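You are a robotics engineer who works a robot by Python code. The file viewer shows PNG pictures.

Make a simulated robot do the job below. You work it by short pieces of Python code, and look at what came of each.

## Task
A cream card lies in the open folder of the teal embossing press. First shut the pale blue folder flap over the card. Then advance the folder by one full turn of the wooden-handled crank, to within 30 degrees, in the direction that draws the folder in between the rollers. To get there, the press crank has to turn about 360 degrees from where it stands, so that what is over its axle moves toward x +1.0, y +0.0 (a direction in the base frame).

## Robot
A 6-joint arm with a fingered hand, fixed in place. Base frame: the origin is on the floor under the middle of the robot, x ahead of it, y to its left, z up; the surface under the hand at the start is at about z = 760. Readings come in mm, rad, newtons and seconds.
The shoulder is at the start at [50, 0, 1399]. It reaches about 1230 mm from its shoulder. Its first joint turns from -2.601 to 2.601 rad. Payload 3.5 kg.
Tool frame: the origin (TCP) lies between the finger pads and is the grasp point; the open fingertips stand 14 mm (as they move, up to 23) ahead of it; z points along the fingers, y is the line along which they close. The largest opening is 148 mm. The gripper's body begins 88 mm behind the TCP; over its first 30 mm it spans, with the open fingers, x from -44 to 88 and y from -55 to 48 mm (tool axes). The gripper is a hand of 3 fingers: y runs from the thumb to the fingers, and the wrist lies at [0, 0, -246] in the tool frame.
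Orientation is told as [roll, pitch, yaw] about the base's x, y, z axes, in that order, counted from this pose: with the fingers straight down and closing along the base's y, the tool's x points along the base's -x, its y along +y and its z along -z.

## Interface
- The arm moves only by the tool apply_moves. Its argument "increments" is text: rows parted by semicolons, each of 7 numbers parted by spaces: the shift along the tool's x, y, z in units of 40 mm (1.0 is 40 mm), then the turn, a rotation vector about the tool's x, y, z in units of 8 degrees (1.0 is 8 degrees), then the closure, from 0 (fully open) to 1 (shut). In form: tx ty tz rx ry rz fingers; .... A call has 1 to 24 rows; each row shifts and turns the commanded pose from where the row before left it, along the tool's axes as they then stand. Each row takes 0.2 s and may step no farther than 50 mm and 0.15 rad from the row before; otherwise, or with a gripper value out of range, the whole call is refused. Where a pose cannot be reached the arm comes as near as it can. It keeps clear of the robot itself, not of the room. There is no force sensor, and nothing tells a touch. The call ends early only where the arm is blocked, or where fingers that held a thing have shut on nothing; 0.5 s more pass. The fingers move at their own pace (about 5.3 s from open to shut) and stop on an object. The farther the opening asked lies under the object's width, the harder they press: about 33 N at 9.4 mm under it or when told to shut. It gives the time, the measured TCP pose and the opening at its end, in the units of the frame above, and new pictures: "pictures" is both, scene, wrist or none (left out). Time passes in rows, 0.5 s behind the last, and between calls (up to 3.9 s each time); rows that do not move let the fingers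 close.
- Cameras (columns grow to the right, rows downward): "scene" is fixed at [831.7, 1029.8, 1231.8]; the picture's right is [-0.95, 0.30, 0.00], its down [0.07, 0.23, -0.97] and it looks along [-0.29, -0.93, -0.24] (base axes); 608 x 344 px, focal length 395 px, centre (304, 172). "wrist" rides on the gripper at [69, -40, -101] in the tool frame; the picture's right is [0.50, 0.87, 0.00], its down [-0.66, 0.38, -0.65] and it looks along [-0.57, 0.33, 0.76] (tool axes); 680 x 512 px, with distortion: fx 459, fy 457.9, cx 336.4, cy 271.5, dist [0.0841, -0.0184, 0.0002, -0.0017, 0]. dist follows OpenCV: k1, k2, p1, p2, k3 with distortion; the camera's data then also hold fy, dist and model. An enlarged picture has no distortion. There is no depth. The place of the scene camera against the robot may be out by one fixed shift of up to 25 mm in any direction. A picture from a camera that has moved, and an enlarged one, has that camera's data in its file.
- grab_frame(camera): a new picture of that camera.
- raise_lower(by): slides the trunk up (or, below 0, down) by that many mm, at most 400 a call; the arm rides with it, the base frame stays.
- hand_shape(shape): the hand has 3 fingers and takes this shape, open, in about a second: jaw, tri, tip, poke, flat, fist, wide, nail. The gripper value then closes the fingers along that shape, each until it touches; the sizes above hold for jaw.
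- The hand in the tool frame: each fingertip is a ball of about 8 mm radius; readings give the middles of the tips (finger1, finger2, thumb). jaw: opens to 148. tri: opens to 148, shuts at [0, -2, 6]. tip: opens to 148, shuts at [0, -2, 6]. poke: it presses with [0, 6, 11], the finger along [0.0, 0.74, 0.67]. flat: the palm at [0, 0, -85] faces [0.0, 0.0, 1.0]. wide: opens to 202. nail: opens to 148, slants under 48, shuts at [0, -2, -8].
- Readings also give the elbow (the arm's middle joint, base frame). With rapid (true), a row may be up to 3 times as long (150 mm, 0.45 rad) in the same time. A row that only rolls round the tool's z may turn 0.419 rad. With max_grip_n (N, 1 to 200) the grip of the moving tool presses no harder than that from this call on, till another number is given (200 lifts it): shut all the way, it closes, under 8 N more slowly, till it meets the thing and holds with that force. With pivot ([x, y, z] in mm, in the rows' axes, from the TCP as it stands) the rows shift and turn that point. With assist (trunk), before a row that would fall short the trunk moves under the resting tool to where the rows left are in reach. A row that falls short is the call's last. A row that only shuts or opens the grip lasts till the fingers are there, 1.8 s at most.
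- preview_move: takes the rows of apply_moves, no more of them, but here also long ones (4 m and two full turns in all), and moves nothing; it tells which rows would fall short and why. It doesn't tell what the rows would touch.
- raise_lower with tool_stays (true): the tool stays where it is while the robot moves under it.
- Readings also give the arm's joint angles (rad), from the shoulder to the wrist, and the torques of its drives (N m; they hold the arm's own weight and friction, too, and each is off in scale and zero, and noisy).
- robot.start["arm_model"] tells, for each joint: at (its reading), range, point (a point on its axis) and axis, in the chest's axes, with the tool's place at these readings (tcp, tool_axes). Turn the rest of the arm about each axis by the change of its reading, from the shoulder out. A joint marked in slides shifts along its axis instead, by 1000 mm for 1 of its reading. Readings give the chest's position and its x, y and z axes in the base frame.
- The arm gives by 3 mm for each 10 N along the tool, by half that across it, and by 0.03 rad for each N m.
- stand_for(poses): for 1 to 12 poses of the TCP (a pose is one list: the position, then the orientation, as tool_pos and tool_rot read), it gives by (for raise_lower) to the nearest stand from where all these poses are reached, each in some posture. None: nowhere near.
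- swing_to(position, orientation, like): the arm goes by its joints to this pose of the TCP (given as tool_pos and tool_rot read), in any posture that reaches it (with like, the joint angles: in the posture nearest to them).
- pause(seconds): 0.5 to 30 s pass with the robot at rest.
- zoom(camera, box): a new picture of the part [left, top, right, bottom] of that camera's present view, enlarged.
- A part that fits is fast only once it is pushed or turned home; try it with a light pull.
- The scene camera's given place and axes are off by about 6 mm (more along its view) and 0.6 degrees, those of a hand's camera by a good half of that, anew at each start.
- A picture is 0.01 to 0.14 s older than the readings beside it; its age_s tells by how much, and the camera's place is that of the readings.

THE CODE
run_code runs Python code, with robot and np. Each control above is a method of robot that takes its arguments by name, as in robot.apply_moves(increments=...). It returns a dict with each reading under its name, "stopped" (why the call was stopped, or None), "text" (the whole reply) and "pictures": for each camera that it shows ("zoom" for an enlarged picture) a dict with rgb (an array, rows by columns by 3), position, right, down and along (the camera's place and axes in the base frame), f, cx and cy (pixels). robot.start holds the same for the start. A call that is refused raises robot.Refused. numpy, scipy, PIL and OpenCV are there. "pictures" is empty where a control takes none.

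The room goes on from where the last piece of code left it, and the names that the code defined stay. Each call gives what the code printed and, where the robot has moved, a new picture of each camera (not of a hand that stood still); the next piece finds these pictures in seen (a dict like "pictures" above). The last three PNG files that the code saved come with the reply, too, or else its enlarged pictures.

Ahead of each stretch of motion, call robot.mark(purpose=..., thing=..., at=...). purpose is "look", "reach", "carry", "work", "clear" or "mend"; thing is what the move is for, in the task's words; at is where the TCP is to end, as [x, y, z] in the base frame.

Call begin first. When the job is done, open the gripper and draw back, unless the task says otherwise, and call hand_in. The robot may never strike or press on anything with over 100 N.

Request:
begin()

```text
The code runs in /workdir/runs/start0.
time_s: 0.0
tool_pos: [442.8, 345.3, 1153.0]
tool_rot: [0.0, 0.0, 0.0]
finger_gap: 147.9
shape: jaw
fingertips: [[71.2, 41.1, 6.7], [-71.9, 41.3, 6.6], [-0.6, -82.7, 6.2]]
joint angles: [-0.721, 0.0, 0.049, 0.035, 0.0, -1.571, -0.848]
joint torques: [0.01, 0.01, 0.32, -0.04, -0.02, -0.05, -0.01]
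elbow: [368.0, 282.3, 1399.6]
trunk travel left (down, up): [-914.0, 56.0]
chest position: [0.2, 0.1, 1399.3]
chest axes: [[1.0, -0.0002, 0.0], [0.0002, 1.0, -0.0001], [0.0, 0.0001, 1.0]]
at 0 s; pictures: scene, wrist
```

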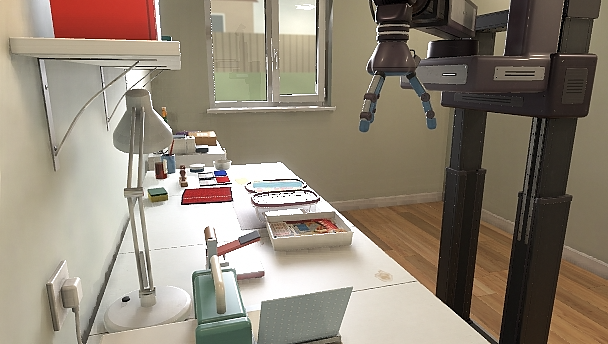

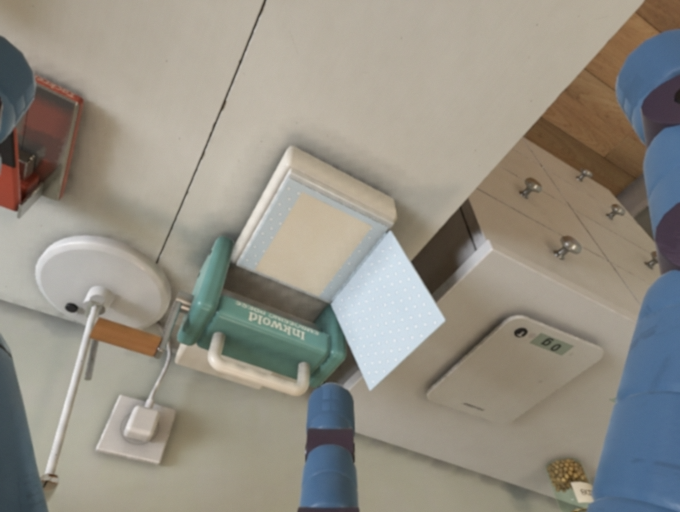

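```python
print(robot.start.keys())
print(robot.start['arm_model'])
for k,v in robot.start['pictures'].items():
    print(k,{a:b for a,b in v.items() if a!='rgb'})
from PIL import Image
z=robot.zoom(camera='wrist',box=[60,120,460,420])
print(z['text'])
print({a:b for a,b in z['pictures']['zoom'].items() if a!='rgb'})
Z0=z['pictures']['zoom']
Image.fromarray(Z0['rgb']).save('z0.png')
z=robot.zoom(camera='scene',box=[150,210,390,344])
S0=z['pictures']['zoom']
Image.fromarray(S0['rgb']).save('s0.png')
print({a:b for a,b in S0.items() if a!='rgb'}, S0['rgb'].shape, Z0['rgb'].shape)
```

```text
dict_keys(['stopped', 'text', 'time_s', 'tool_pos', 'tool_rot', 'finger_gap', 'shape', 'fingertips', 'joint angles', 'joint torques', 'elbow', 'trunk travel left (down, up)', 'chest position', 'chest axes', 'pictures', 'arm_model'])
{'at': [-0.72169, 0.0, 0.04852, 0.03526, -0.00017, -1.5708, -0.84893], 'range': [[-2.56563, 2.56563], [0.0, 0.0], [0.0, 0.27925], [0.0, 0.27925], [-2.86234, 2.86234], [-2.00713, 2.00713], [-3.00197, 3.00197]], 'point': [[50.1, -0.1, -109.9], [50.1, -0.1, 0.1], [326.7, 243.3, 0.1], [368.2, 279.8, 0.1], [368.2, 279.8, 0.1], [443.2, 345.8, 0.1], [443.2, 345.8, -64.9]], 'axis': [[0.0, 0.0001, -1.0], [0.0, 0.0, 0.0], [0.7507, 0.6606, 0.0], [0.7507, 0.6606, 0.0], [0.7507, 0.6606, 0.0], [0.6606, -0.7507, 0.0], [0.0, 0.0, -1.0]], 'slides': [False, False, True, True, False, False, False], 'tcp': [443.2, 345.8, -245.6], 'tool_axes': [[-1.0, 0.0002, 0.0], [0.0002, 1.0, 0.0], [0.0, 0.0, -1.0]]}
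scene {'position': array([ 831.7, 1029.8, 1231.8]), 'right': array([-0.9543,  0.2988,  0.    ]), 'down': array([ 0.0727,  0.2323, -0.9699]), 'along': array([-0.2898, -0.9256, -0.2434]), 'f': 395.2, 'cx': 304.0, 'cy': 172.0, 'age_s': 0.109}
wrist {'position': array([ 375.4,  305.3, 1253.3]), 'right': array([-0.499 ,  0.8665, -0.0014]), 'down': array([0.6548, 0.3782, 0.6544]), 'along': array([ 0.5676,  0.3256, -0.7562]), 'f': 459.0, 'cx': 336.4, 'cy': 271.5, 'fy': 457.9, 'dist': array([ 0.0841, -0.0184,  0.0002, -0.0017,  0.    ]), 'model': 'radial', 'age_s': 0.043}
1.73 times; it has an f, cx and cy of its own
{'position': array([ 375.4,  305.3, 1253.3]), 'right': array([-0.499 ,  0.8665, -0.0014]), 'down': array([0.6548, 0.3782, 0.6544]), 'along': array([ 0.5676,  0.3256, -0.7562]), 'f': 792.2, 'cx': 465.4, 'cy': 259.1, 'age_s': 0.043}
{'position': array([ 831.7, 1029.8, 1231.8]), 'right': array([-0.9543,  0.2988,  0.    ]), 'down': array([ 0.0727,  0.2323, -0.9699]), 'along': array([-0.2898, -0.9256, -0.2434]), 'f': 1001.2, 'cx': 390.1, 'cy': -91.7, 'age_s': 0.109} (344, 608, 3) (513, 680, 3)
at 0 s; pictures: z0.png, s0.png
```

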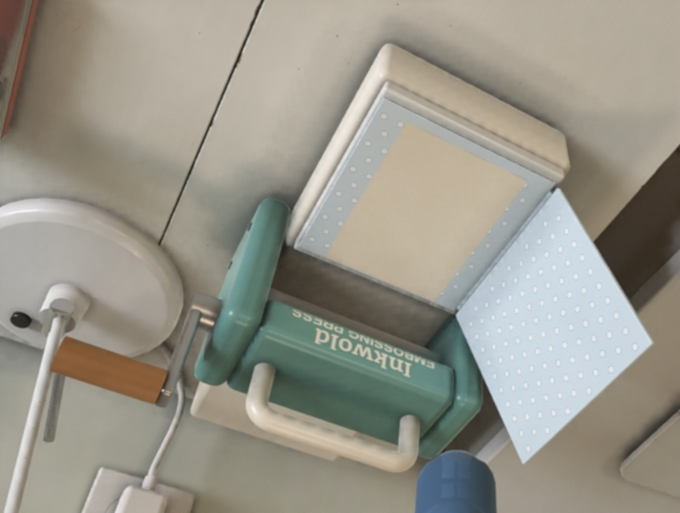

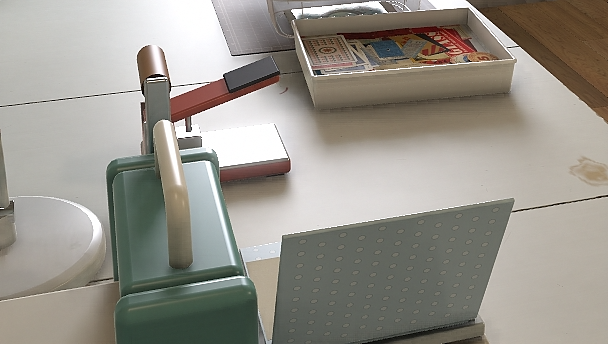

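```python
def zm(cam,box,name):
    z=robot.zoom(camera=cam,box=box)['pictures']['zoom']
    Image.fromarray(z['rgb']).save(name+'.png')
    print(name,{a:b for a,b in z.items() if a in('f','cx','cy')}, z['rgb'].shape)
    return z
Z1=zm('wrist',[70,260,230,380],'z1')
S1=zm('scene',[180,215,270,285],'s1')
S2=zm('scene',[240,274,364,344],'s2')
def ray(p,u,v):
    if 'dist' in p:
        import cv2
        K=np.array([[p['f'],0,p['cx']],[0,p['fy'],p['cy']],[0,0,1]])
        x,y=cv2.undistortPoints(np.array([[[u,v]]],float),K,np.array(p['dist']))[0,0]
    else:
        x=(u-p['cx'])/p['f'];y=(v-p['cy'])/p['f']
    d=p['along']+x*p['right']+y*p['down']
    return np.array(p['position'],float),d/np.linalg.norm(d)
def tri(*rs):
    A=np.zeros((3,3));b=np.zeros(3)
    for o,d in rs:
        M=np.eye(3)-np.outer(d,d);A+=M;b+=M@o
    X=np.linalg.solve(A,b)
    return X.round(1),[round(float(np.linalg.norm(np.cross(X-o,d))),1) for o,d in rs]
def onz(r,z,ax=2):
    o,d=r;return (o+d*(z-o[ax])/d[ax]).round(1)
def proj(p,X):
    X=np.array(X,float)-p['position'];x=X@p['right']/(X@p['along']);y=X@p['down']/(X@p['along'])
    if 'dist' in p:
        k1,k2,p1,p2,k3=p['dist'];r2=x*x+y*y;s=1+k1*r2+k2*r2*r2
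        x,y=x*s+2*p1*x*y+p2*(r2+2*x*x),y*s+p1*(r2+2*y*y)+2*p2*x*y
        return np.array([p['cx']+p['f']*x,p['cy']+p['fy']*y])
    return np.array([p['cx']+p['f']*x,p['cy']+p['f']*y])
print('flap top near',tri(ray(Z0,653,343),ray(S0,514,198)))
print('flap top far',tri(ray(Z0,524,463),ray(S0,282,236)))
print('hinge near',tri(ray(Z0,558,187),ray(S0,477,320)))
print('handle end',tri(ray(Z0,58,356),ray(S0,150,56)))
print('handle root',tri(ray(Z0,163,386),ray(S0,155,80)))
```

```text
z1 {'f': 1976.6, 'cx': 1124.6, 'cy': 49.2} (513, 680, 3)
s1 {'f': 1942.2, 'cx': 692.2, 'cy': -211.3} (344, 608, 3)
s2 {'f': 1937.9, 'cx': 313.8, 'cy': -499.4} (344, 608, 3)
flap top near (array([614.1, 567.9, 937.1]), [0.0, 0.0])
flap top far (array([747.5, 566.3, 938.4]), [1.8, 1.8])
hinge near (array([612.9, 513.9, 820.5]), [1.1, 1.1])
handle end (array([795.4, 272.7, 933. ]), [5.6, 5.6])
handle root (array([794.1, 333. , 935. ]), [2.1, 2.1])
at 0 s; pictures: z1.png, s1.png, s2.png
```

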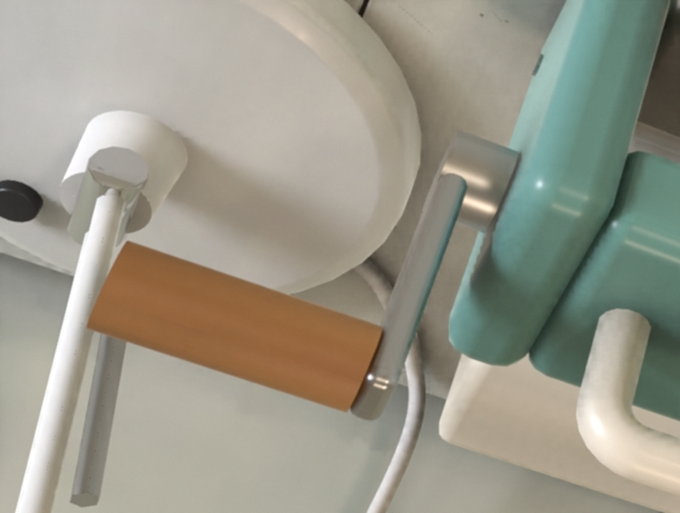

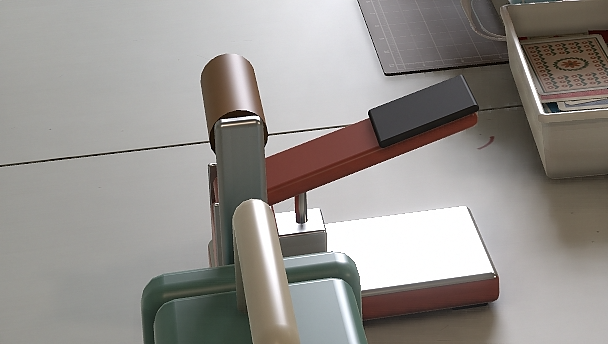

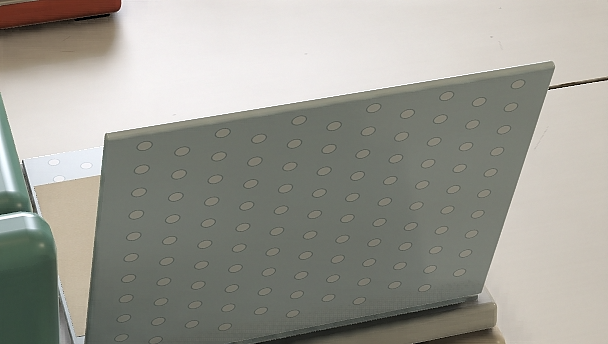

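```python
W0=robot.start['pictures']['wrist'];SC0=robot.start['pictures']['scene']
S3=zm('scene',[0,60,300,230],'s3')
S4=zm('scene',[80,240,264,344],'s4')
Z2=zm('wrist',[0,40,240,220],'z2')
print('lamp knob',tri(ray(Z1,18,196),ray(SC0,126,298)))
print('lamp pivot',tri(ray(Z1,110,190),ray(SC0,147,292)))
print('lever top',tri(ray(Z1,371,400),ray(S1,240,120)))
for nm,(u,v) in dict(a=(386,92),b=(297,246),c=(456,312),d=(556,186)).items(): print(nm,onz(ray(Z0,u,v),820))
for nm,(u,v) in dict(hub=(455,178),hub2=(505,190),hend=(108,285),hroot=(367,368)).items(): print(nm,onz(ray(Z1,u,v),795,0))
```

```text
s3 {'f': 799.7, 'cx': 615.2, 'cy': 226.6} (344, 608, 3)
s4 {'f': 1306.0, 'cx': 740.2, 'cy': -224.3} (344, 608, 3)
z2 {'f': 1329.5, 'cx': 943.9, 'cy': 656.9} (513, 680, 3)
lamp knob (array([967.7, 219.4, 781.3]), [3.8, 3.8])
lamp pivot (array([922.9, 248.3, 803.3]), [3.4, 3.4])
lever top (array([794.8, 337.3, 940.3]), [5.3, 5.3])
a [607.8 382.3 820. ]
b [750.  381.7 820. ]
c [750.8 512.4 820. ]
d [614.2 512.1 820. ]
hub [795.  335.8 869.4]
hub2 [795.  349.4 867.2]
hend [795.  270.5 938.3]
hroot [795.  331.7 937.7]
at 0 s; pictures: s3.png, s4.png, z2.png
```

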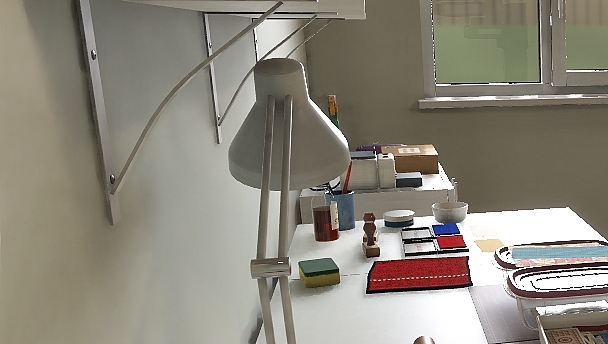

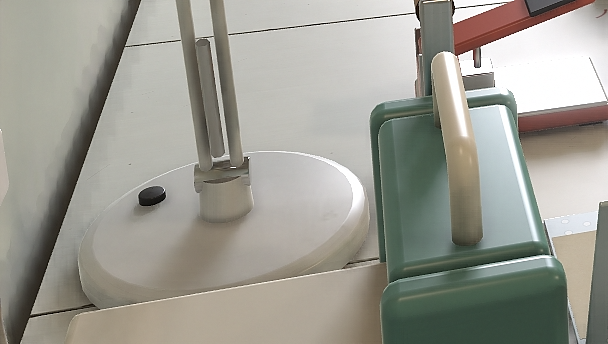

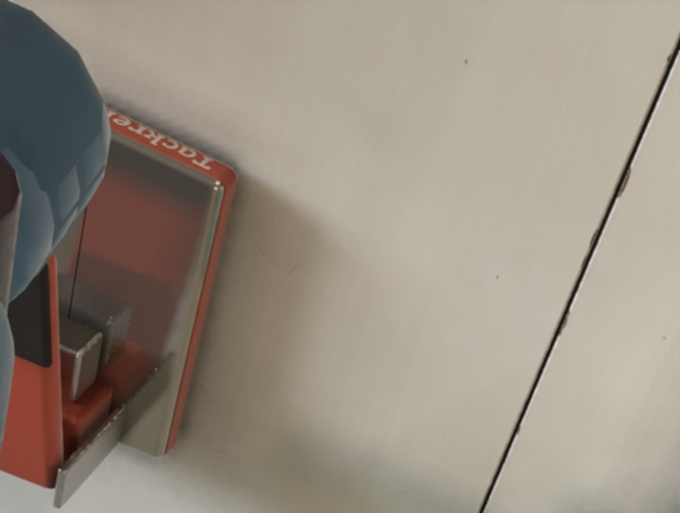

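```python
S5=zm('scene',[330,0,570,140],'s5')
for nm,(u,v) in dict(a=(236,172),b=(168,458)).items(): print('stapler base',nm,onz(ray(Z2,u,v),765))
print('stapler corner',tri(ray(Z2,220,186),ray(S1,495,277)))
for nm,(u,v) in dict(a=(495,277),b=(468,207)).items(): print('stapler top',nm,onz(ray(S1,u,v),778))
print('stapler back plate',tri(ray(Z2,60,470),ray(S1,213,205)))
for y in (60,90,120): print('lever tip',onz(ray(S1,475,100),y,1))
for u,v in [(40,262),(90,236),(150,258),(172,295),(140,328),(60,318)]: print('lamp base',onz(ray(W0,u,v),772))
# lamp post: elbow
print('lamp elbow',tri(ray(W0,48,483),ray(SC0,133,192)))
print(robot.start['text'])
```

```text
s5 {'f': 971.1, 'cx': -54.7, 'cy': 422.6} (344, 608, 3)
stapler base a [667.4 170.9 765. ]
stapler base b [810.8 169.9 765. ]
stapler corner (array([668.3, 170.7, 769.2]), [4.7, 4.7])
stapler top a [669.1 193.9 778. ]
stapler top b [667.2 116.7 778. ]
stapler back plate (array([795.6, 147.2, 812.3]), [0.0, 0.0])
lever tip [651.3  60.  812.2]
lever tip [656.9  90.  825.1]
lever tip [662.5 120.  838.1]
lamp base [917.9 165.3 772. ]
lamp base [841.4 211.5 772. ]
lamp base [840.2 285.4 772. ]
lamp base [893.2 330.7 772. ]
lamp base [985.2 310.4 772. ]
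lamp base [1019.   205.3  772. ]
lamp elbow (array([ 922.6,  292.8, 1029. ]), [3.9, 3.9])
time_s: 0.0
tool_pos: [442.8, 345.3, 1153.0]
tool_rot: [0.0, 0.0, 0.0]
finger_gap: 147.9
shape: jaw
fingertips: [[71.2, 41.1, 6.7], [-71.9, 41.3, 6.6], [-0.6, -82.7, 6.2]]
joint angles: [-0.721, 0.0, 0.049, 0.035, 0.0, -1.571, -0.848]
joint torques: [0.01, 0.01, 0.32, -0.04, -0.02, -0.05, -0.01]
elbow: [368.0, 282.3, 1399.6]
trunk travel left (down, up): [-914.0, 56.0]
chest position: [0.2, 0.1, 1399.3]
chest axes: [[1.0, -0.0002, 0.0], [0.0002, 1.0, -0.0001], [0.0, 0.0001, 1.0]]
at 0 s; pictures: s5.png
```

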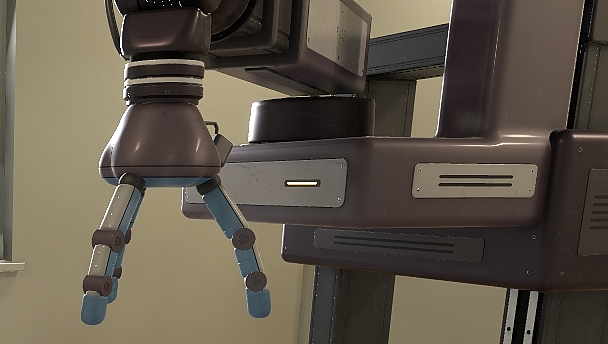

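```python
from scipy.spatial.transform import Rotation as Ro, Slerp
R0=np.diag([-1.,1,-1])
def RR(rpy): return Ro.from_euler('xyz',rpy).as_matrix()@R0
def rows(p,R,way):
    out=[];p=np.array(p,float)
    for q,Q,c in way:
        d=R.T@(np.array(q,float)-p)/40
        w=np.degrees(Ro.from_matrix(R.T@Q).as_rotvec())/8
        out.append(' '.join('%.4f'%x for x in [*d,*w,c]));p=np.array(q,float);R=Q
    return '; '.join(out)
def bez(P,n,ease=True):
    P=np.array(P,float);T=np.linspace(0,1,400);C=[]
    for t in T:
        Q=P.copy()
        while len(Q)>1: Q=Q[:-1]*(1-t)+Q[1:]*t
        C.append(Q[0])
    C=np.array(C);s=np.r_[0,np.cumsum(np.linalg.norm(np.diff(C,axis=0),axis=1))]
    u=np.arange(1,n+1)/n
    if ease: u=0.35*u+0.65*(3*u*u-2*u**3)
    return np.array([[np.interp(x*s[-1],s,C[:,k]) for k in range(3)] for x in u]),u
p0=np.array(robot.start['tool_pos']);Rs=RR(robot.start['tool_rot'])
pts,u=bez([p0,[600,520,1090],[675,640,1040],[675,625,932]],18)
print(pts.round())
way=[(q,R0,0.66) for q in pts]
print(robot.preview_move(increments=rows(p0,Rs,way))['text'])
Rc=RR(np.radians([10,-25,0]))
way2=[([795+70*np.sin(a),285,867+70*np.cos(a)],Rc,0.66) for a in np.radians(np.arange(0,361,45))]
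print(robot.preview_move(increments=rows(p0,Rs,way2))['text'])
print(robot.stand_for(poses=[[675,625,932,0,0,0],[675,430,836,0,0,0]])['text'])
for t in robot.start['fingertips']: print(proj(W0,p0+Rs@np.array(t)))
```

```text
[[ 450.  354. 1150.]
 [ 461.  365. 1146.]
 [ 474.  380. 1140.]
 [ 489.  398. 1134.]
 [ 506.  418. 1126.]
 [ 525.  440. 1117.]
 [ 544.  463. 1108.]
 [ 564.  487. 1097.]
 [ 583.  512. 1085.]
 [ 602.  536. 1072.]
 [ 620.  559. 1057.]
 [ 637.  581. 1041.]
 [ 651.  599. 1022.]
 [ 662.  613. 1001.]
 [ 669.  622.  980.]
 [ 673.  626.  960.]
 [ 675.  626.  943.]
 [ 675.  625.  932.]]
would fall short: row 1, 2, 3, 4, 5, 6, 7, 8, 9, 10, 11, 12, 13, 14, 15, 16, 17, 18 (row 1: the arm can't take that pose from this posture; short by 6.0 mm and 0.0 rad; no clear posture reaches the last pose from here; with assist the robot looks for a place from which the rows are in reach)
fingertips at the last pose, as now bent (base frame): [[604.0, 667.0, 926.0], [746.0, 667.0, 926.0], [675.0, 544.0, 926.0]]
would fall short: row 1, 2, 3, 4, 5, 6, 7, 8, 9 (row 1: the arm can't take that pose from this posture; short by 415.0 mm and 0.471 rad; no clear posture reaches the last pose from here; with assist the robot looks for a place from which the rows are in reach)
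fingertips at the last pose, as now bent (base frame): [[731.0, 327.0, 908.0], [859.0, 327.0, 968.0], [804.0, 206.0, 919.0]]
by: None
[665.20981399  81.5111672 ]
[339.02978812 400.11320483]
[12.86114695 83.43129568]
at 0 s; pictures: scene, wrist
```

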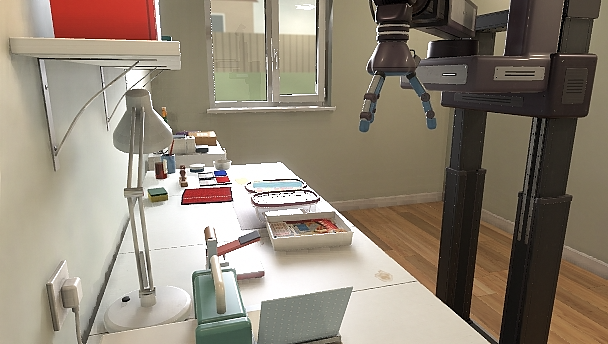

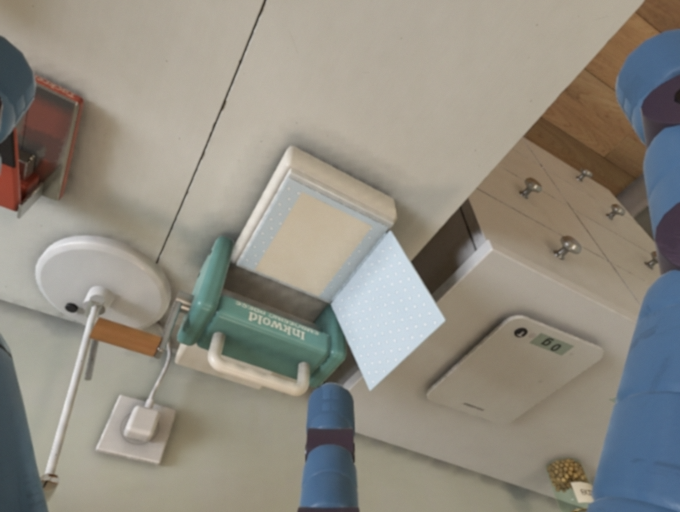

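```python
def pv(s,**k):
    try: print(s[:80],'->',robot.preview_move(increments=s,**k)['text'].split('\n')[0])
    except Exception as e: print(s[:80],'EXC',e)
for s in ['0 0 0 0 0 0 0','-1 0 0 0 0 0 0','0 1 0 0 0 0 0','0 0 0.05 0 0 0 0','0 0 0.1 0 0 0 0','0 0 0.25 0 0 0 0','0 0 0.5 0 0 0 0','0 0 1 0 0 0 0','0 0 2 0 0 0 0','0 0 5 0 0 0 0','0 0 -0.25 0 0 0 0','0 0 -1 0 0 0 0','0 0 0 1 0 0 0','0 0 0 0 1 0 0','0 0 0 0 0 1 0','-5.8 7 0 0 0 0 0']: pv(s)
for P in ([[675,625,932,0,0,0]],[[675,430,836,0,0,0]],[[675,625,932,0,0,0],[675,625,912,0,0,0]],[[675,625,932,0,0,0],[675,625,892,0,0,0]],[[675,625,932,0,0,0],[675,625,872,0,0,0]],[[675,625,932,0,0,0],[675,625,852,0,0,0]]):
    print(P,robot.stand_for(poses=P)['text'])
print([m for m in dir(robot) if not m.startswith('_')])
```

```text
0 0 0 0 0 0 0 -> every row is in reach
-1 0 0 0 0 0 0 -> every row is in reach
0 1 0 0 0 0 0 -> every row is in reach
0 0 0.05 0 0 0 0 -> every row is in reach
0 0 0.1 0 0 0 0 -> would fall short: row 1 (row 1: the arm can't take that pose from this posture; short by 4.0 mm and 0.0 rad; no clear posture reaches the last pose from here; with assist the robot looks for a place from which the rows are in reach)
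0 0 0.25 0 0 0 0 -> would fall short: row 1 (row 1: the arm can't take that pose from this posture; short by 10.0 mm and 0.0 rad; no clear posture reaches the last pose from here; with assist the robot looks for a place from which the rows are in reach)
0 0 0.5 0 0 0 0 -> would fall short: row 1 (row 1: the arm can't take that pose from this posture; short by 20.0 mm and 0.0 rad; no clear posture reaches the last pose from here; with assist the robot looks for a place from which the rows are in reach)
0 0 1 0 0 0 0 -> would fall short: row 1 (row 1: the arm can't take that pose from this posture; short by 39.0 mm and 0.0 rad; no clear posture reaches the last pose from here; with assist the robot looks for a place from which the rows are in reach)
0 0 2 0 0 0 0 -> would fall short: row 1 (row 1: the arm can't take that pose from this posture; short by 79.0 mm and 0.0 rad; no clear posture reaches the last pose from here; with assist the robot looks for a place from which the rows are in reach)
0 0 5 0 0 0 0 -> would fall short: row 1 (row 1: the arm can't take that pose from this posture; short by 199.0 mm and 0.0 rad; the last pose is in reach with the trunk moved by -200.0 mm; with assist the robot looks for a place from which the rows are in reach)
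0 0 -0.25 0 0 0 0 -> would fall short: row 1 (row 1: the arm can't take that pose from this posture; short by 10.0 mm and 0.0 rad; no clear posture reaches the last pose from here; with assist the robot looks for a place from which the rows are in reach)
0 0 -1 0 0 0 0 -> would fall short: row 1 (row 1: the arm can't take that pose from this posture; short by 41.0 mm and 0.0 rad; no clear posture reaches the last pose from here; with assist the robot looks for a place from which the rows are in reach)
0 0 0 1 0 0 0 -> every row is in reach
0 0 0 0 1 0 0 -> every row is in reach
0 0 0 0 0 1 0 -> every row is in reach
-5.8 7 0 0 0 0 0 -> every row is in reach
[[675, 625, 932, 0, 0, 0]] by: None
[[675, 430, 836, 0, 0, 0]] by: None
[[675, 625, 932, 0, 0, 0], [675, 625, 912, 0, 0, 0]] by: None
[[675, 625, 932, 0, 0, 0], [675, 625, 892, 0, 0, 0]] by: None
[[675, 625, 932, 0, 0, 0], [675, 625, 872, 0, 0, 0]] by: None
[[675, 625, 932, 0, 0, 0], [675, 625, 852, 0, 0, 0]] by: None
['Refused', 'start']
at 0 s; pictures: scene, wrist
```

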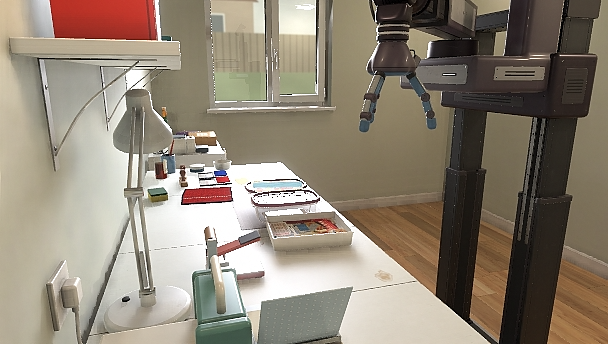

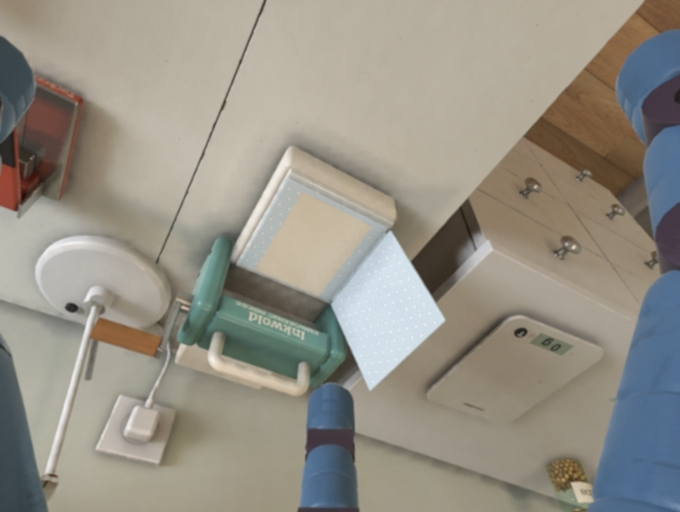

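```python
def show(r):
    for k in ('stopped','time_s','tool_pos','tool_rot','finger_gap','fingertips','joint angles','joint torques','chest position'): print(k,r.get(k))
pts,u=bez([p0,[675,624,p0[2]]],15)
way=[(q,R0,0.66) for q in pts]
s=rows(p0,Rs,way)
t=robot.preview_move(increments=s)['text'];print(t)
assert t.startswith('every')
robot.mark(purpose='reach',thing='pale blue folder flap',at=[675,624,932])
r=robot.apply_moves(increments=s,pictures='both');show(r)
W1=r['pictures']['wrist'];SC1=r['pictures']['scene'];r1=r
```

```text
every row is in reach
fingertips at the last pose, as now bent (base frame): [[604.0, 666.0, 1147.0], [746.0, 665.0, 1147.0], [675.0, 543.0, 1147.0]]
stopped None
time_s 3.5
tool_pos [674.6, 624.9, 1152.9]
tool_rot [-0.001, 0.0, 0.0]
finger_gap 49.1
fingertips [[28.1, 15.5, 5.3], [-27.5, 16.0, 5.4], [0.3, -33.0, 6.6]]
joint angles [-0.785, 0.0, 0.229, 0.216, 0.0, -1.573, -0.785]
joint torques [-0.29, -0.03, -0.04, -0.03, -0.02, 0.04, -0.02]
chest position [0.3, 0.3, 1399.3]
at 4 s; pictures: scene, wrist
```

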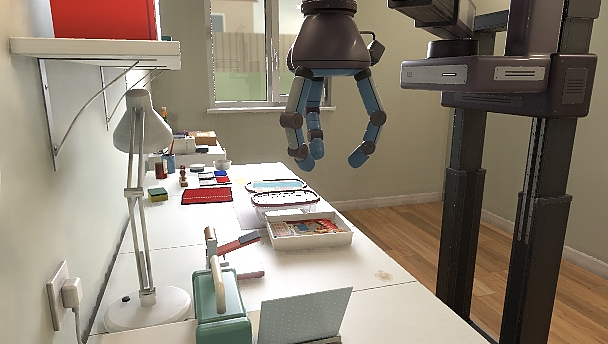

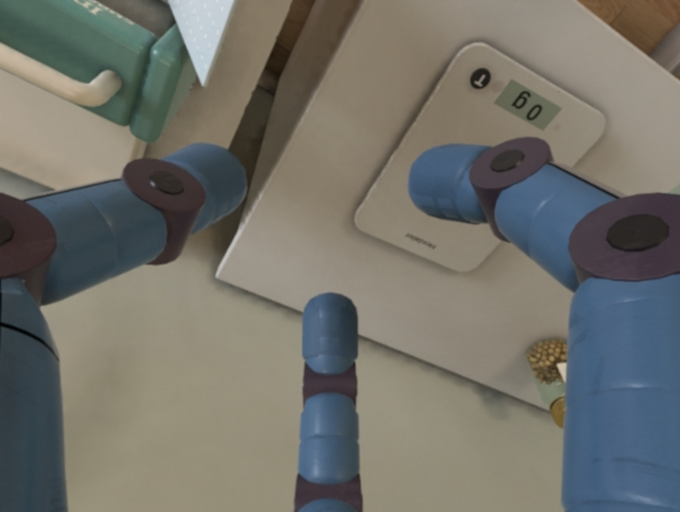

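```python
S6=zm('scene',[170,0,490,180],'s6')
Z3=zm('wrist',[0,0,260,196],'z3')
print('flap far corner',tri(ray(Z0,524,463),ray(W1,203,87)))
R1=RR(r1['tool_rot']);p1=np.array(r1['tool_pos'])
for t in r1['fingertips']: print(proj(W1,p1+R1@np.array(t)),proj(S6,p1+R1@np.array(t)))
print(R1.T@(W1['position']-p1))
```

```text
s6 {'f': 750.9, 'cx': 254.6, 'cy': 326.8} (344, 608, 3)
z3 {'f': 1226.6, 'cx': 870.1, 'cy': 707.4} (513, 680, 3)
flap far corner (array([744.8, 562.8, 942.5]), [0.2, 0.2])
[447.92227592 186.75084162] [358.92723606 288.37010799]
[341.27031613 315.67084693] [268.02175304 294.49271193]
[232.8495019  183.69043818] [285.41690219 278.61083523]
[ 67.         -40.19977993 -99.75985011]
at 4 s; pictures: s6.png, z3.png
```

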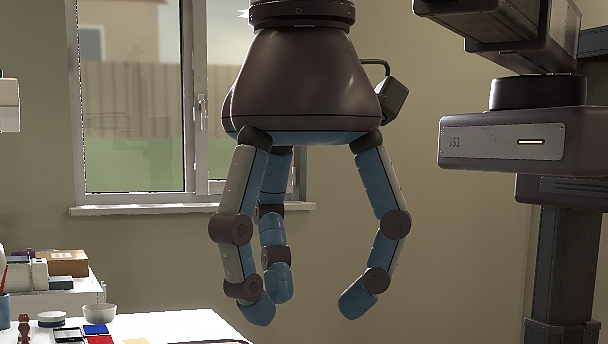

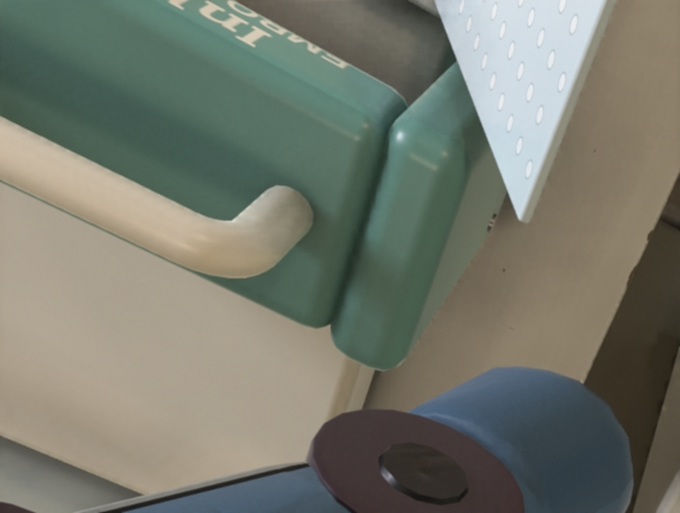

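```python
import cv2
from scipy.optimize import least_squares
from scipy.ndimage import map_coordinates, gaussian_filter
def blue(p):
    a=p['rgb'].astype(float);return gaussian_filter((a[...,2]-a[...,0])/(a.sum(2)+30),0.7)
def tipfit(p,c,rad,angs,vis):
    a=p['rgb'].astype(float);E=[]
    ch=gaussian_filter(a[...,0]-0.6*a[...,2],0.7)
    for an in np.radians(angs):
        rr=np.arange(rad*0.7,rad*1.3,0.25);xs=c[0]+rr*np.cos(an);ys=c[1]+rr*np.sin(an)
        if xs.min()<1 or xs.max()>a.shape[1]-2: continue
        v=map_coordinates(ch,[ys,xs],order=3);g=np.gradient(v);i=np.argmax(g)
        E.append((xs[i],ys[i]));cv2.circle(vis,(int(round(xs[i])),int(round(ys[i]))),1,(255,0,0),-1)
    D=np.array([ray(p,x+0.5,y+0.5)[1] for x,y in E])
    def res(z):
        d=ray(p,z[0],z[1])[1];return (np.arccos(np.clip(D@d,-1,1))-z[2])*459
    o=least_squares(res,[c[0],c[1],rad/470],loss='soft_l1',f_scale=0.5,x_scale=[1,1,0.002],diff_step=1e-4)
    return o.x,np.std(o.fun)
v1=W1['rgb'].copy();v0=W0['rgb'].copy()
T1=[tipfit(W1,(445,181),36,np.arange(105,275,5),v1),tipfit(W1,(330,320),27,np.arange(180,361,5),v1),tipfit(W1,(210,180),37,np.arange(-105,55,5),v1)]
T0=[tipfit(W0,(664,80),48,np.arange(150,285,5),v0),tipfit(W0,(330,406),23,np.arange(180,361,5),v0),tipfit(W0,(-12,82),47,np.arange(-70,40,4),v0)]
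for t in T0+T1: print(t[0].round(3),round(t[1],2),'dist if r=8',8/np.sin(t[0][2]))
for t in robot.start['fingertips']+r1['fingertips']: print(np.linalg.norm(np.array(t)-[69,-40,-101]))
Image.fromarray(np.hstack([v0,v1])).save('v.png')
```

```text
[6.67768e+02 7.75240e+01 6.90000e-02] 0.29 dist if r=8 115.63467405022055
[3.30861e+02 4.08482e+02 4.90000e-02] 1.11 dist if r=8 163.6962965001629
[-2.2768e+01  7.4435e+01  7.2000e-02] 0.51 dist if r=8 110.79743089813896
[4.43807e+02 1.82083e+02 7.40000e-02] 0.27 dist if r=8 108.69073991489044
[3.30265e+02 3.20260e+02 6.10000e-02] 0.44 dist if r=8 132.0584835267886
[2.07686e+02 1.86094e+02 8.40000e-02] 2.22 dist if r=8 94.85274852109532
134.83819933535156
195.03912428023256
134.75640986609878
126.69944751260756
154.17266294645106
127.85323617335621
at 4 s; pictures: v.png
```

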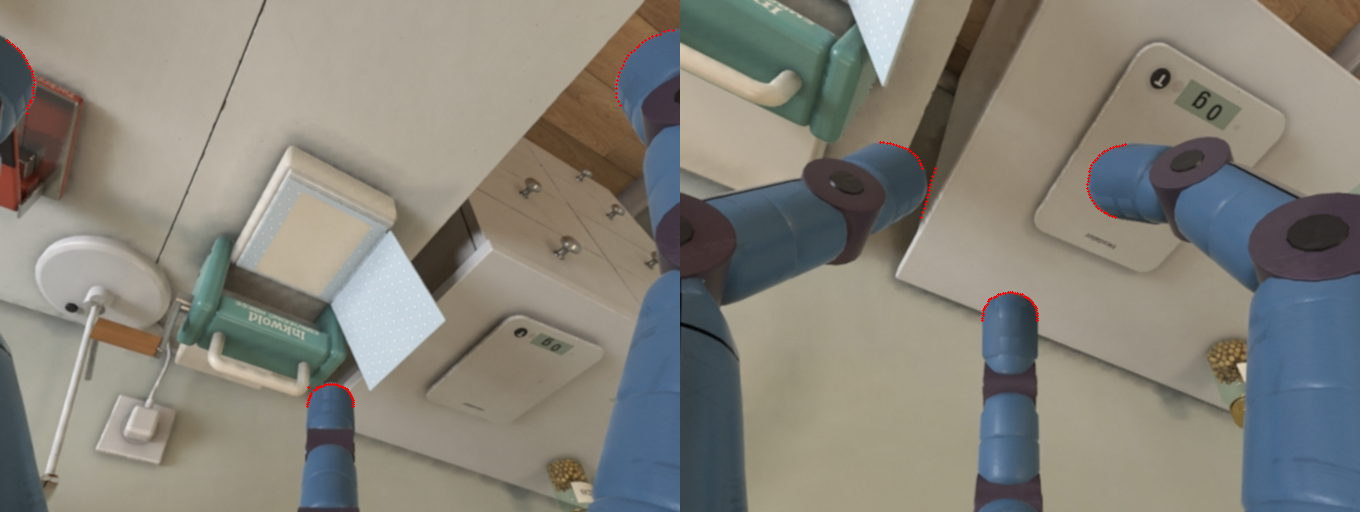

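```python
def conefit(p,E):
    D=np.array([ray(p,x,y)[1] for x,y in E]);c=np.mean(E,0)
    def res(z):
        return (np.arccos(np.clip(D@ray(p,z[0],z[1])[1],-1,1))-0.0745)*459
    o=least_squares(res,[530,460],diff_step=1e-4);return o.x,o.fun
c,f=conefit(Z3,[(520,367),(560,373),(588,387),(615,414),(630,447),(632,480)])
print(c,f.round(1));o,d=ray(Z3,*c);th1=proj(W1,o+100*d);print(th1)
obs=[T0[0][0][:2],T0[1][0][:2],np.array([-20,75.]),T1[0][0][:2],T1[1][0][:2],th1]
def tips(r,z): return [np.array([r*np.cos(a),r*np.sin(a),z]) for a in np.radians([30,150,-90])]
camT=dict(W1);camT['position']=R1.T@(W1['position']-p1)
for k in('right','down','along'):camT[k]=R1.T@W1[k]
print(Rs.T@(W0['position']-p0),[ (Rs.T@W0[k]).round(4) for k in('right','down','along')],[camT[k].round(4) for k in('right','down','along')])
def adj(c,z,R=np.eye(3)):
    c=dict(c);c['position']=c['position']+R@z[:3];Q=Ro.from_rotvec(R@np.radians(z[3:6])).as_matrix()
    for k in('right','down','along'):c[k]=Q@c[k]
    return c
def res_t(z):
    c=adj(camT,z);X=tips(82.3,6.3-z[6])+tips(32.5+z[6]*0.6,6-z[6]*0.8)
    return np.r_[np.concatenate([(proj(c,x)-o)/s for x,o,s in zip(X,obs,[2,2,4,1,1,1.5])]),z[:3]/2.5,z[3:6]/0.3,(z[6]-1)/2]
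o=least_squares(res_t,np.zeros(7));print(o.x.round(2),o.fun.round(1));CAL=o.x
A0=adj(Z0,CAL,Rs);A1=adj(W1,CAL,R1)
print('flap far corner',tri(ray(A0,524,463),ray(A1,203,87)))
print('handle foot',tri(ray(A0,409,422),ray(adj(Z3,CAL,R1),284,215)))
```

```text
[534.46047835 467.1883227 ] [ 0.2 -0.1 -0.1  0.   0.1 -0. ]
[209.46774065 180.90011195]
[  67.4  -40.  -100.3] [array([0.499 , 0.8665, 0.0014]), array([-0.6548,  0.3782, -0.6544]), array([-0.5676,  0.3256,  0.7562])] [array([4.989e-01, 8.667e-01, 4.000e-04]), array([-0.6562,  0.3781, -0.653 ]), array([-0.566 ,  0.3256,  0.7574])]
[-0.55  4.42  1.61  0.01  0.04 -0.07  2.17] [-0.3 -0.5 -0.1 -1.   0.1 -0.   0.5  0.  -0.7  0.4  0.5  0.6 -0.2  1.8
  0.6  0.   0.1 -0.2  0.6]
flap far corner (array([745. , 567.5, 940.7]), [0.1, 0.1])
handle foot (array([796.3, 505.3, 896.6]), [0.2, 0.2])
at 4 s; pictures: none, as the robot has not moved
```

```python
print('table front edge',onz(ray(SC0,415,280),760),onz(ray(SC0,487,343),760))
TH=np.array([0,-33,6.]);WR=np.array([0,0,-245.8])
from scipy.optimize import brentq
def cur(r): return np.array(r['tool_pos']),RR(r['tool_rot'])
def wristz(r):
    p,R=cur(r);return (p+R@WR)[2]
def lvl(xy,R,H,pt=np.zeros(3)):
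    # TCP pose that puts tool point pt over xy with the wrist at height H
    p=np.array([xy[0],xy[1],0.])-R@pt;p[2]=H-(R@WR)[2];return p
def go(r,way,**k):
    p,R=cur(r);s=rows(p,R,way);t=robot.preview_move(increments=s)['text']
    assert t.startswith('every'),t
    return robot.apply_moves(increments=s,**k)
H=wristz(r1);print(H)
way=[]
for u_ in bez([[0,0,0],[1,0,0]],9)[1]:
    R=RR(np.radians([-41*u_,-10*u_,0]));way.append((lvl([675-10*u_,592-5*u_],R,H,TH),R,0.66))
pe,Re,_=way[-1];tip=pe+Re@TH;print(pe,tip,pe+Re@WR,'reach',np.linalg.norm((pe+Re@WR)[:2]-[50,0]))
dz=922-tip[2];print(dz,H+dz)
robot.mark(purpose='reach',thing='pale blue folder flap',at=[float(x) for x in pe+[0,0,dz]])
r=go(r1,way,pictures='wrist');show(r);r2=r;W2=r['pictures']['wrist']
Image.fromarray(W2['rgb']).save('w2.png')
for X in ([795,305,937],[795,340,867],[614,568,940],[608,385,820]): print(proj(adj(W2,CAL,cur(r2)[1]),X))
```

```text
table front edge [332.5 307.7 760. ] [333.5 541.2 760. ]
1398.6998771000103
[ 667.97315035  615.84177032 1216.01053978] [ 665.          587.         1232.87211331] [ 635.76009109  777.10107965 1398.6998771 ] reach 973.139749628012
-310.8721133084957 1087.8277637915146
stopped None
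time_s 6.0
tool_pos [670.3, 614.8, 1213.5]
tool_rot [-0.702, -0.182, 0.007]
finger_gap 49.4
fingertips [[28.1, 15.5, 5.3], [-27.5, 16.0, 5.4], [0.3, -33.0, 6.6]]
joint angles [-0.923, 0.0, 0.271, 0.258, -0.588, -2.012, -0.724]
joint torques [-0.28, 0.01, 0.28, 0.1, -0.56, -0.41, -0.05]
chest position [0.3, 0.3, 1399.3]
[253.90930536  16.46303747]
[322.88273902  36.71086354]
[611.23691069 -25.27008506]
[ 480.55442285 -154.51985976]
at 6 s; pictures: scene, wrist, w2.png
```

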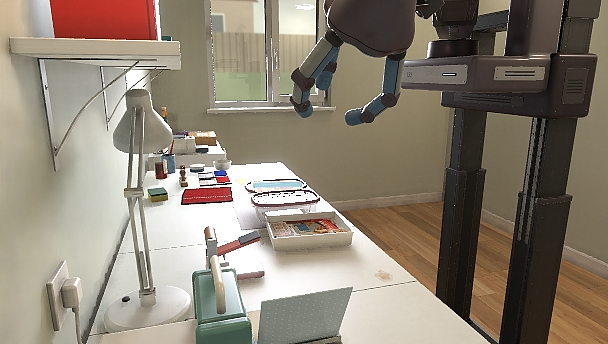

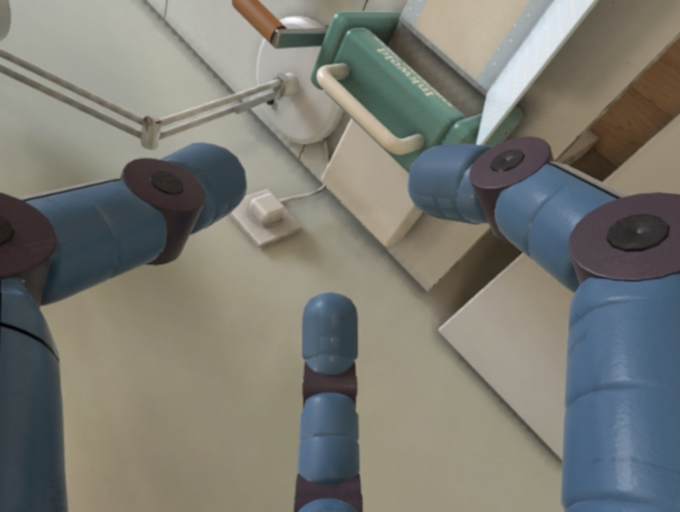

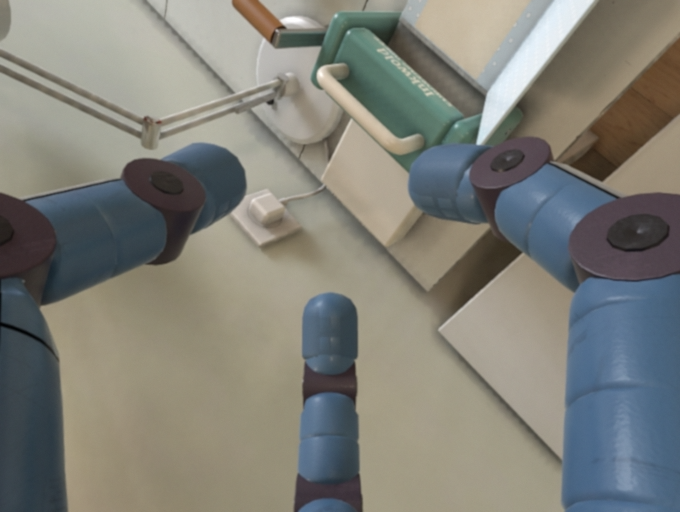

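```python
R2=cur(r2)[1]
Z4=adj(zm('wrist',[220,0,380,120],'z4'),CAL,R2)
Z5=adj(zm('wrist',[370,0,610,180],'z5'),CAL,R2)
print(R2.T@(W2['position']-cur(r2)[0]),[(R2.T@W2[k]).round(4) for k in('right','down','along')])
```

```text
z4 {'f': 1977.1, 'cx': 493.5, 'cy': 1150.1} (513, 680, 3)
z5 {'f': 1335.7, 'cx': -96.2, 'cy': 772.4} (513, 680, 3)
[  69.53778977  -38.40630722 -100.40070398] [array([ 0.5014,  0.8652, -0.0011]), array([-0.6553,  0.3789, -0.6535]), array([-0.565 ,  0.3283,  0.757 ])]
at 6 s; pictures: z4.png, z5.png
```

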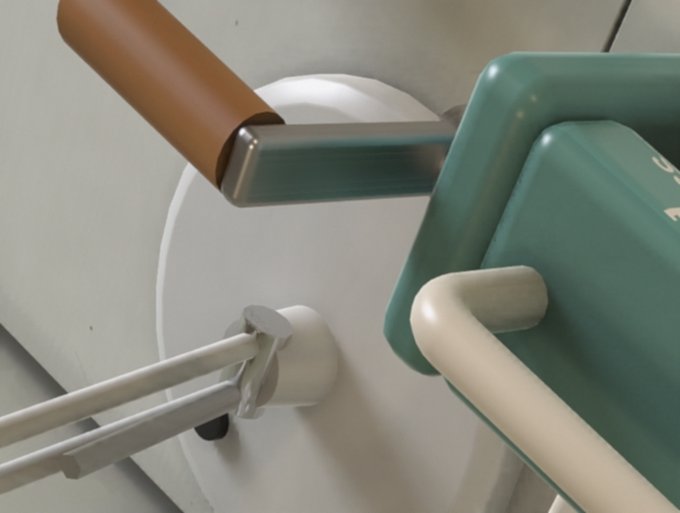

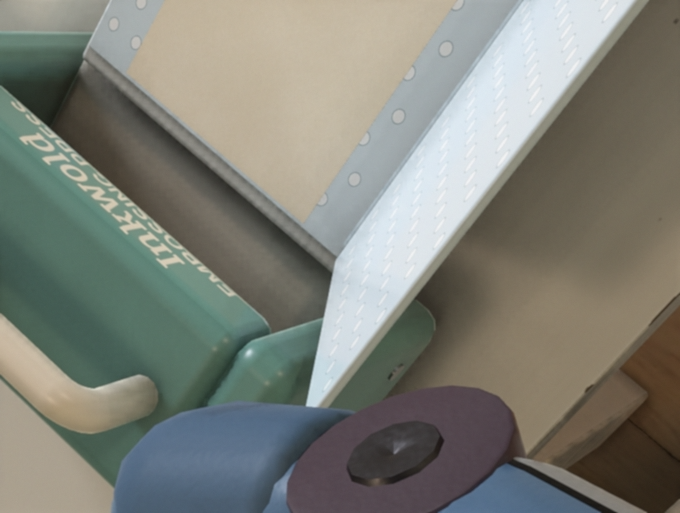

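```python
B1=adj(Z1,CAL,Rs)
for nm,a,b in [('card1',(327,256),(127,73)),('card2',(436,303),(304,223)),('fold1',(296,246),(89,47)),('hinge',(456,313),(337,258)),('flapc',(524,463),(306,416)),('foot',(409,422),(140,398))]:
    print(nm,tri(ray(A0,*a),ray(Z5,*b)))
for nm,a,b in [('hend',(108,285),(92,5)),('hroot',(367,368),(250,152)),('levertop',(369,404),(236,166)),('knob',(18,196),(208,420)),('foot',(623,328),(527,297))]:
    print(nm,tri(ray(B1,*a),ray(Z4,*b)))
A2=adj(W2,CAL,R2);AW0=adj(W0,CAL,Rs)
print('lamp elbow',tri(ray(AW0,48,483),ray(A2,151,130)),'pivot',tri(ray(B1,110,190),ray(Z4,258,362)))
print('lamp head',tri(ray(SC0,140,105),ray(A2,-15,30)))
```

```text
card1 (array([742.8, 408.5, 822.2]), [1.6, 1.6])
card2 (array([742.4, 497.4, 824.3]), [2.1, 2.1])
fold1 (array([746.6, 386.9, 819. ]), [2.8, 2.8])
hinge (array([743.5, 515. , 825.2]), [1.8, 1.8])
flapc (array([741.7, 567.5, 941.1]), [2.2, 2.2])
foot (array([795.9, 507.1, 894.3]), [2.6, 2.6])
hend (array([795.2, 276.2, 934.2]), [2.1, 2.1])
hroot (array([794.1, 337.5, 934.6]), [1.9, 1.9])
levertop (array([795.1, 341.3, 943. ]), [2.6, 2.6])
knob (array([974.2, 223. , 777.6]), [1.2, 1.2])
foot (array([795.2, 396.8, 894.2]), [2.8, 2.8])
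lamp elbow (array([ 922.9,  297.3, 1030.5]), [0.7, 0.7]) pivot (array([926.3, 252.8, 800.4]), [2.2, 2.2])
lamp head (array([ 891.9,  195.1, 1149.1]), [25.1, 25.1])
at 6 s; pictures: none, as the robot has not moved
```

```python
r=robot.raise_lower(by=-312);show(r);r3=r
p,R=cur(r);print([ (p+R@np.array(t)).round(1) for t in r['fingertips']],wristz(r))
```

```text
stopped None
time_s 10.0
tool_pos [669.7, 615.4, 902.0]
tool_rot [-0.702, -0.182, 0.007]
finger_gap 49.4
fingertips [[28.1, 15.5, 5.3], [-27.5, 16.0, 5.4], [0.3, -33.0, 6.6]]
joint angles [-0.923, 0.0, 0.271, 0.258, -0.59, -2.014, -0.724]
joint torques [0.57, -0.01, 0.27, 0.14, -0.51, -0.31, -0.05]
chest position [0.6, 1.0, 1086.6]
[array([644.5, 623.6, 883.1]), array([699.3, 624.3, 892.8]), array([666.7, 585.9, 917.9])] 1086.5813321357386
at 10 s; pictures: scene, wrist
```

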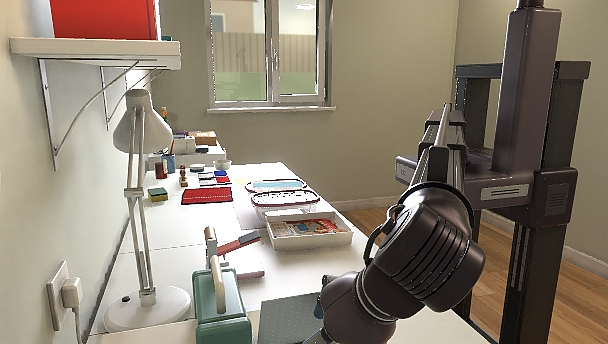

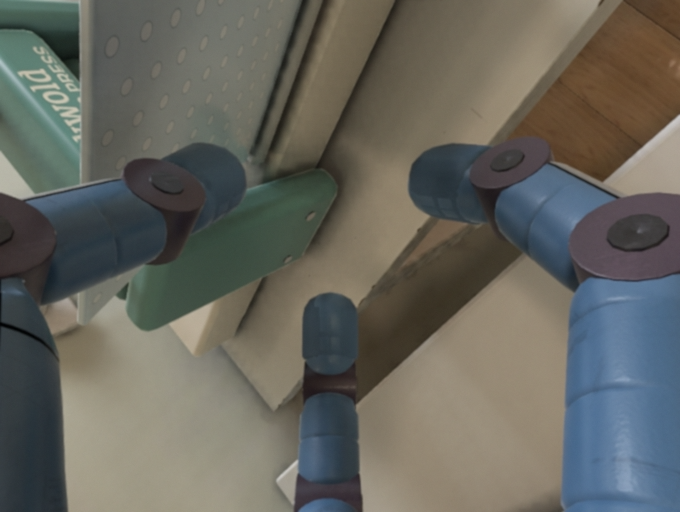

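```python
H=wristz(r3)
def Rk(k): return RR(np.radians([-40.3*k,-10.4*k,0]))
def thumbpose(x,y,z):
    k=brentq(lambda k:(lvl([x,y],Rk(k),H,TH)+Rk(k)@TH)[2]-z,-0.1,1.3);R=Rk(k)
    return lvl([x,y],R,H,TH),R,0.66
path=[(582,918),(575,918),(567,918),(557,918.5),(546,919),(534,920),(522,921),(510,921.5),(498,921.5),(487,920.5),(477,918.5),(469,916),(465,914.5)]
way=[thumbpose(668,y,z) for y,z in path]
robot.mark(purpose='work',thing='pale blue folder flap',at=[float(x) for x in way[-1][0]])
r=go(r3,way,pictures='wrist');show(r);r4=r;W4=r['pictures']['wrist']
```

```text
stopped None
time_s 13.1
tool_pos [670.5, 494.3, 897.7]
tool_rot [-0.681, -0.182, 0.005]
finger_gap 49.4
fingertips [[28.1, 15.5, 5.3], [-27.5, 16.0, 5.4], [0.3, -33.0, 6.6]]
joint angles [-0.836, 0.0, 0.222, 0.211, -0.604, -1.951, -0.794]
joint torques [0.46, -0.02, -0.16, -0.24, -0.46, -0.24, -0.07]
chest position [0.5, 1.0, 1086.8]
at 13 s; pictures: scene, wrist
```

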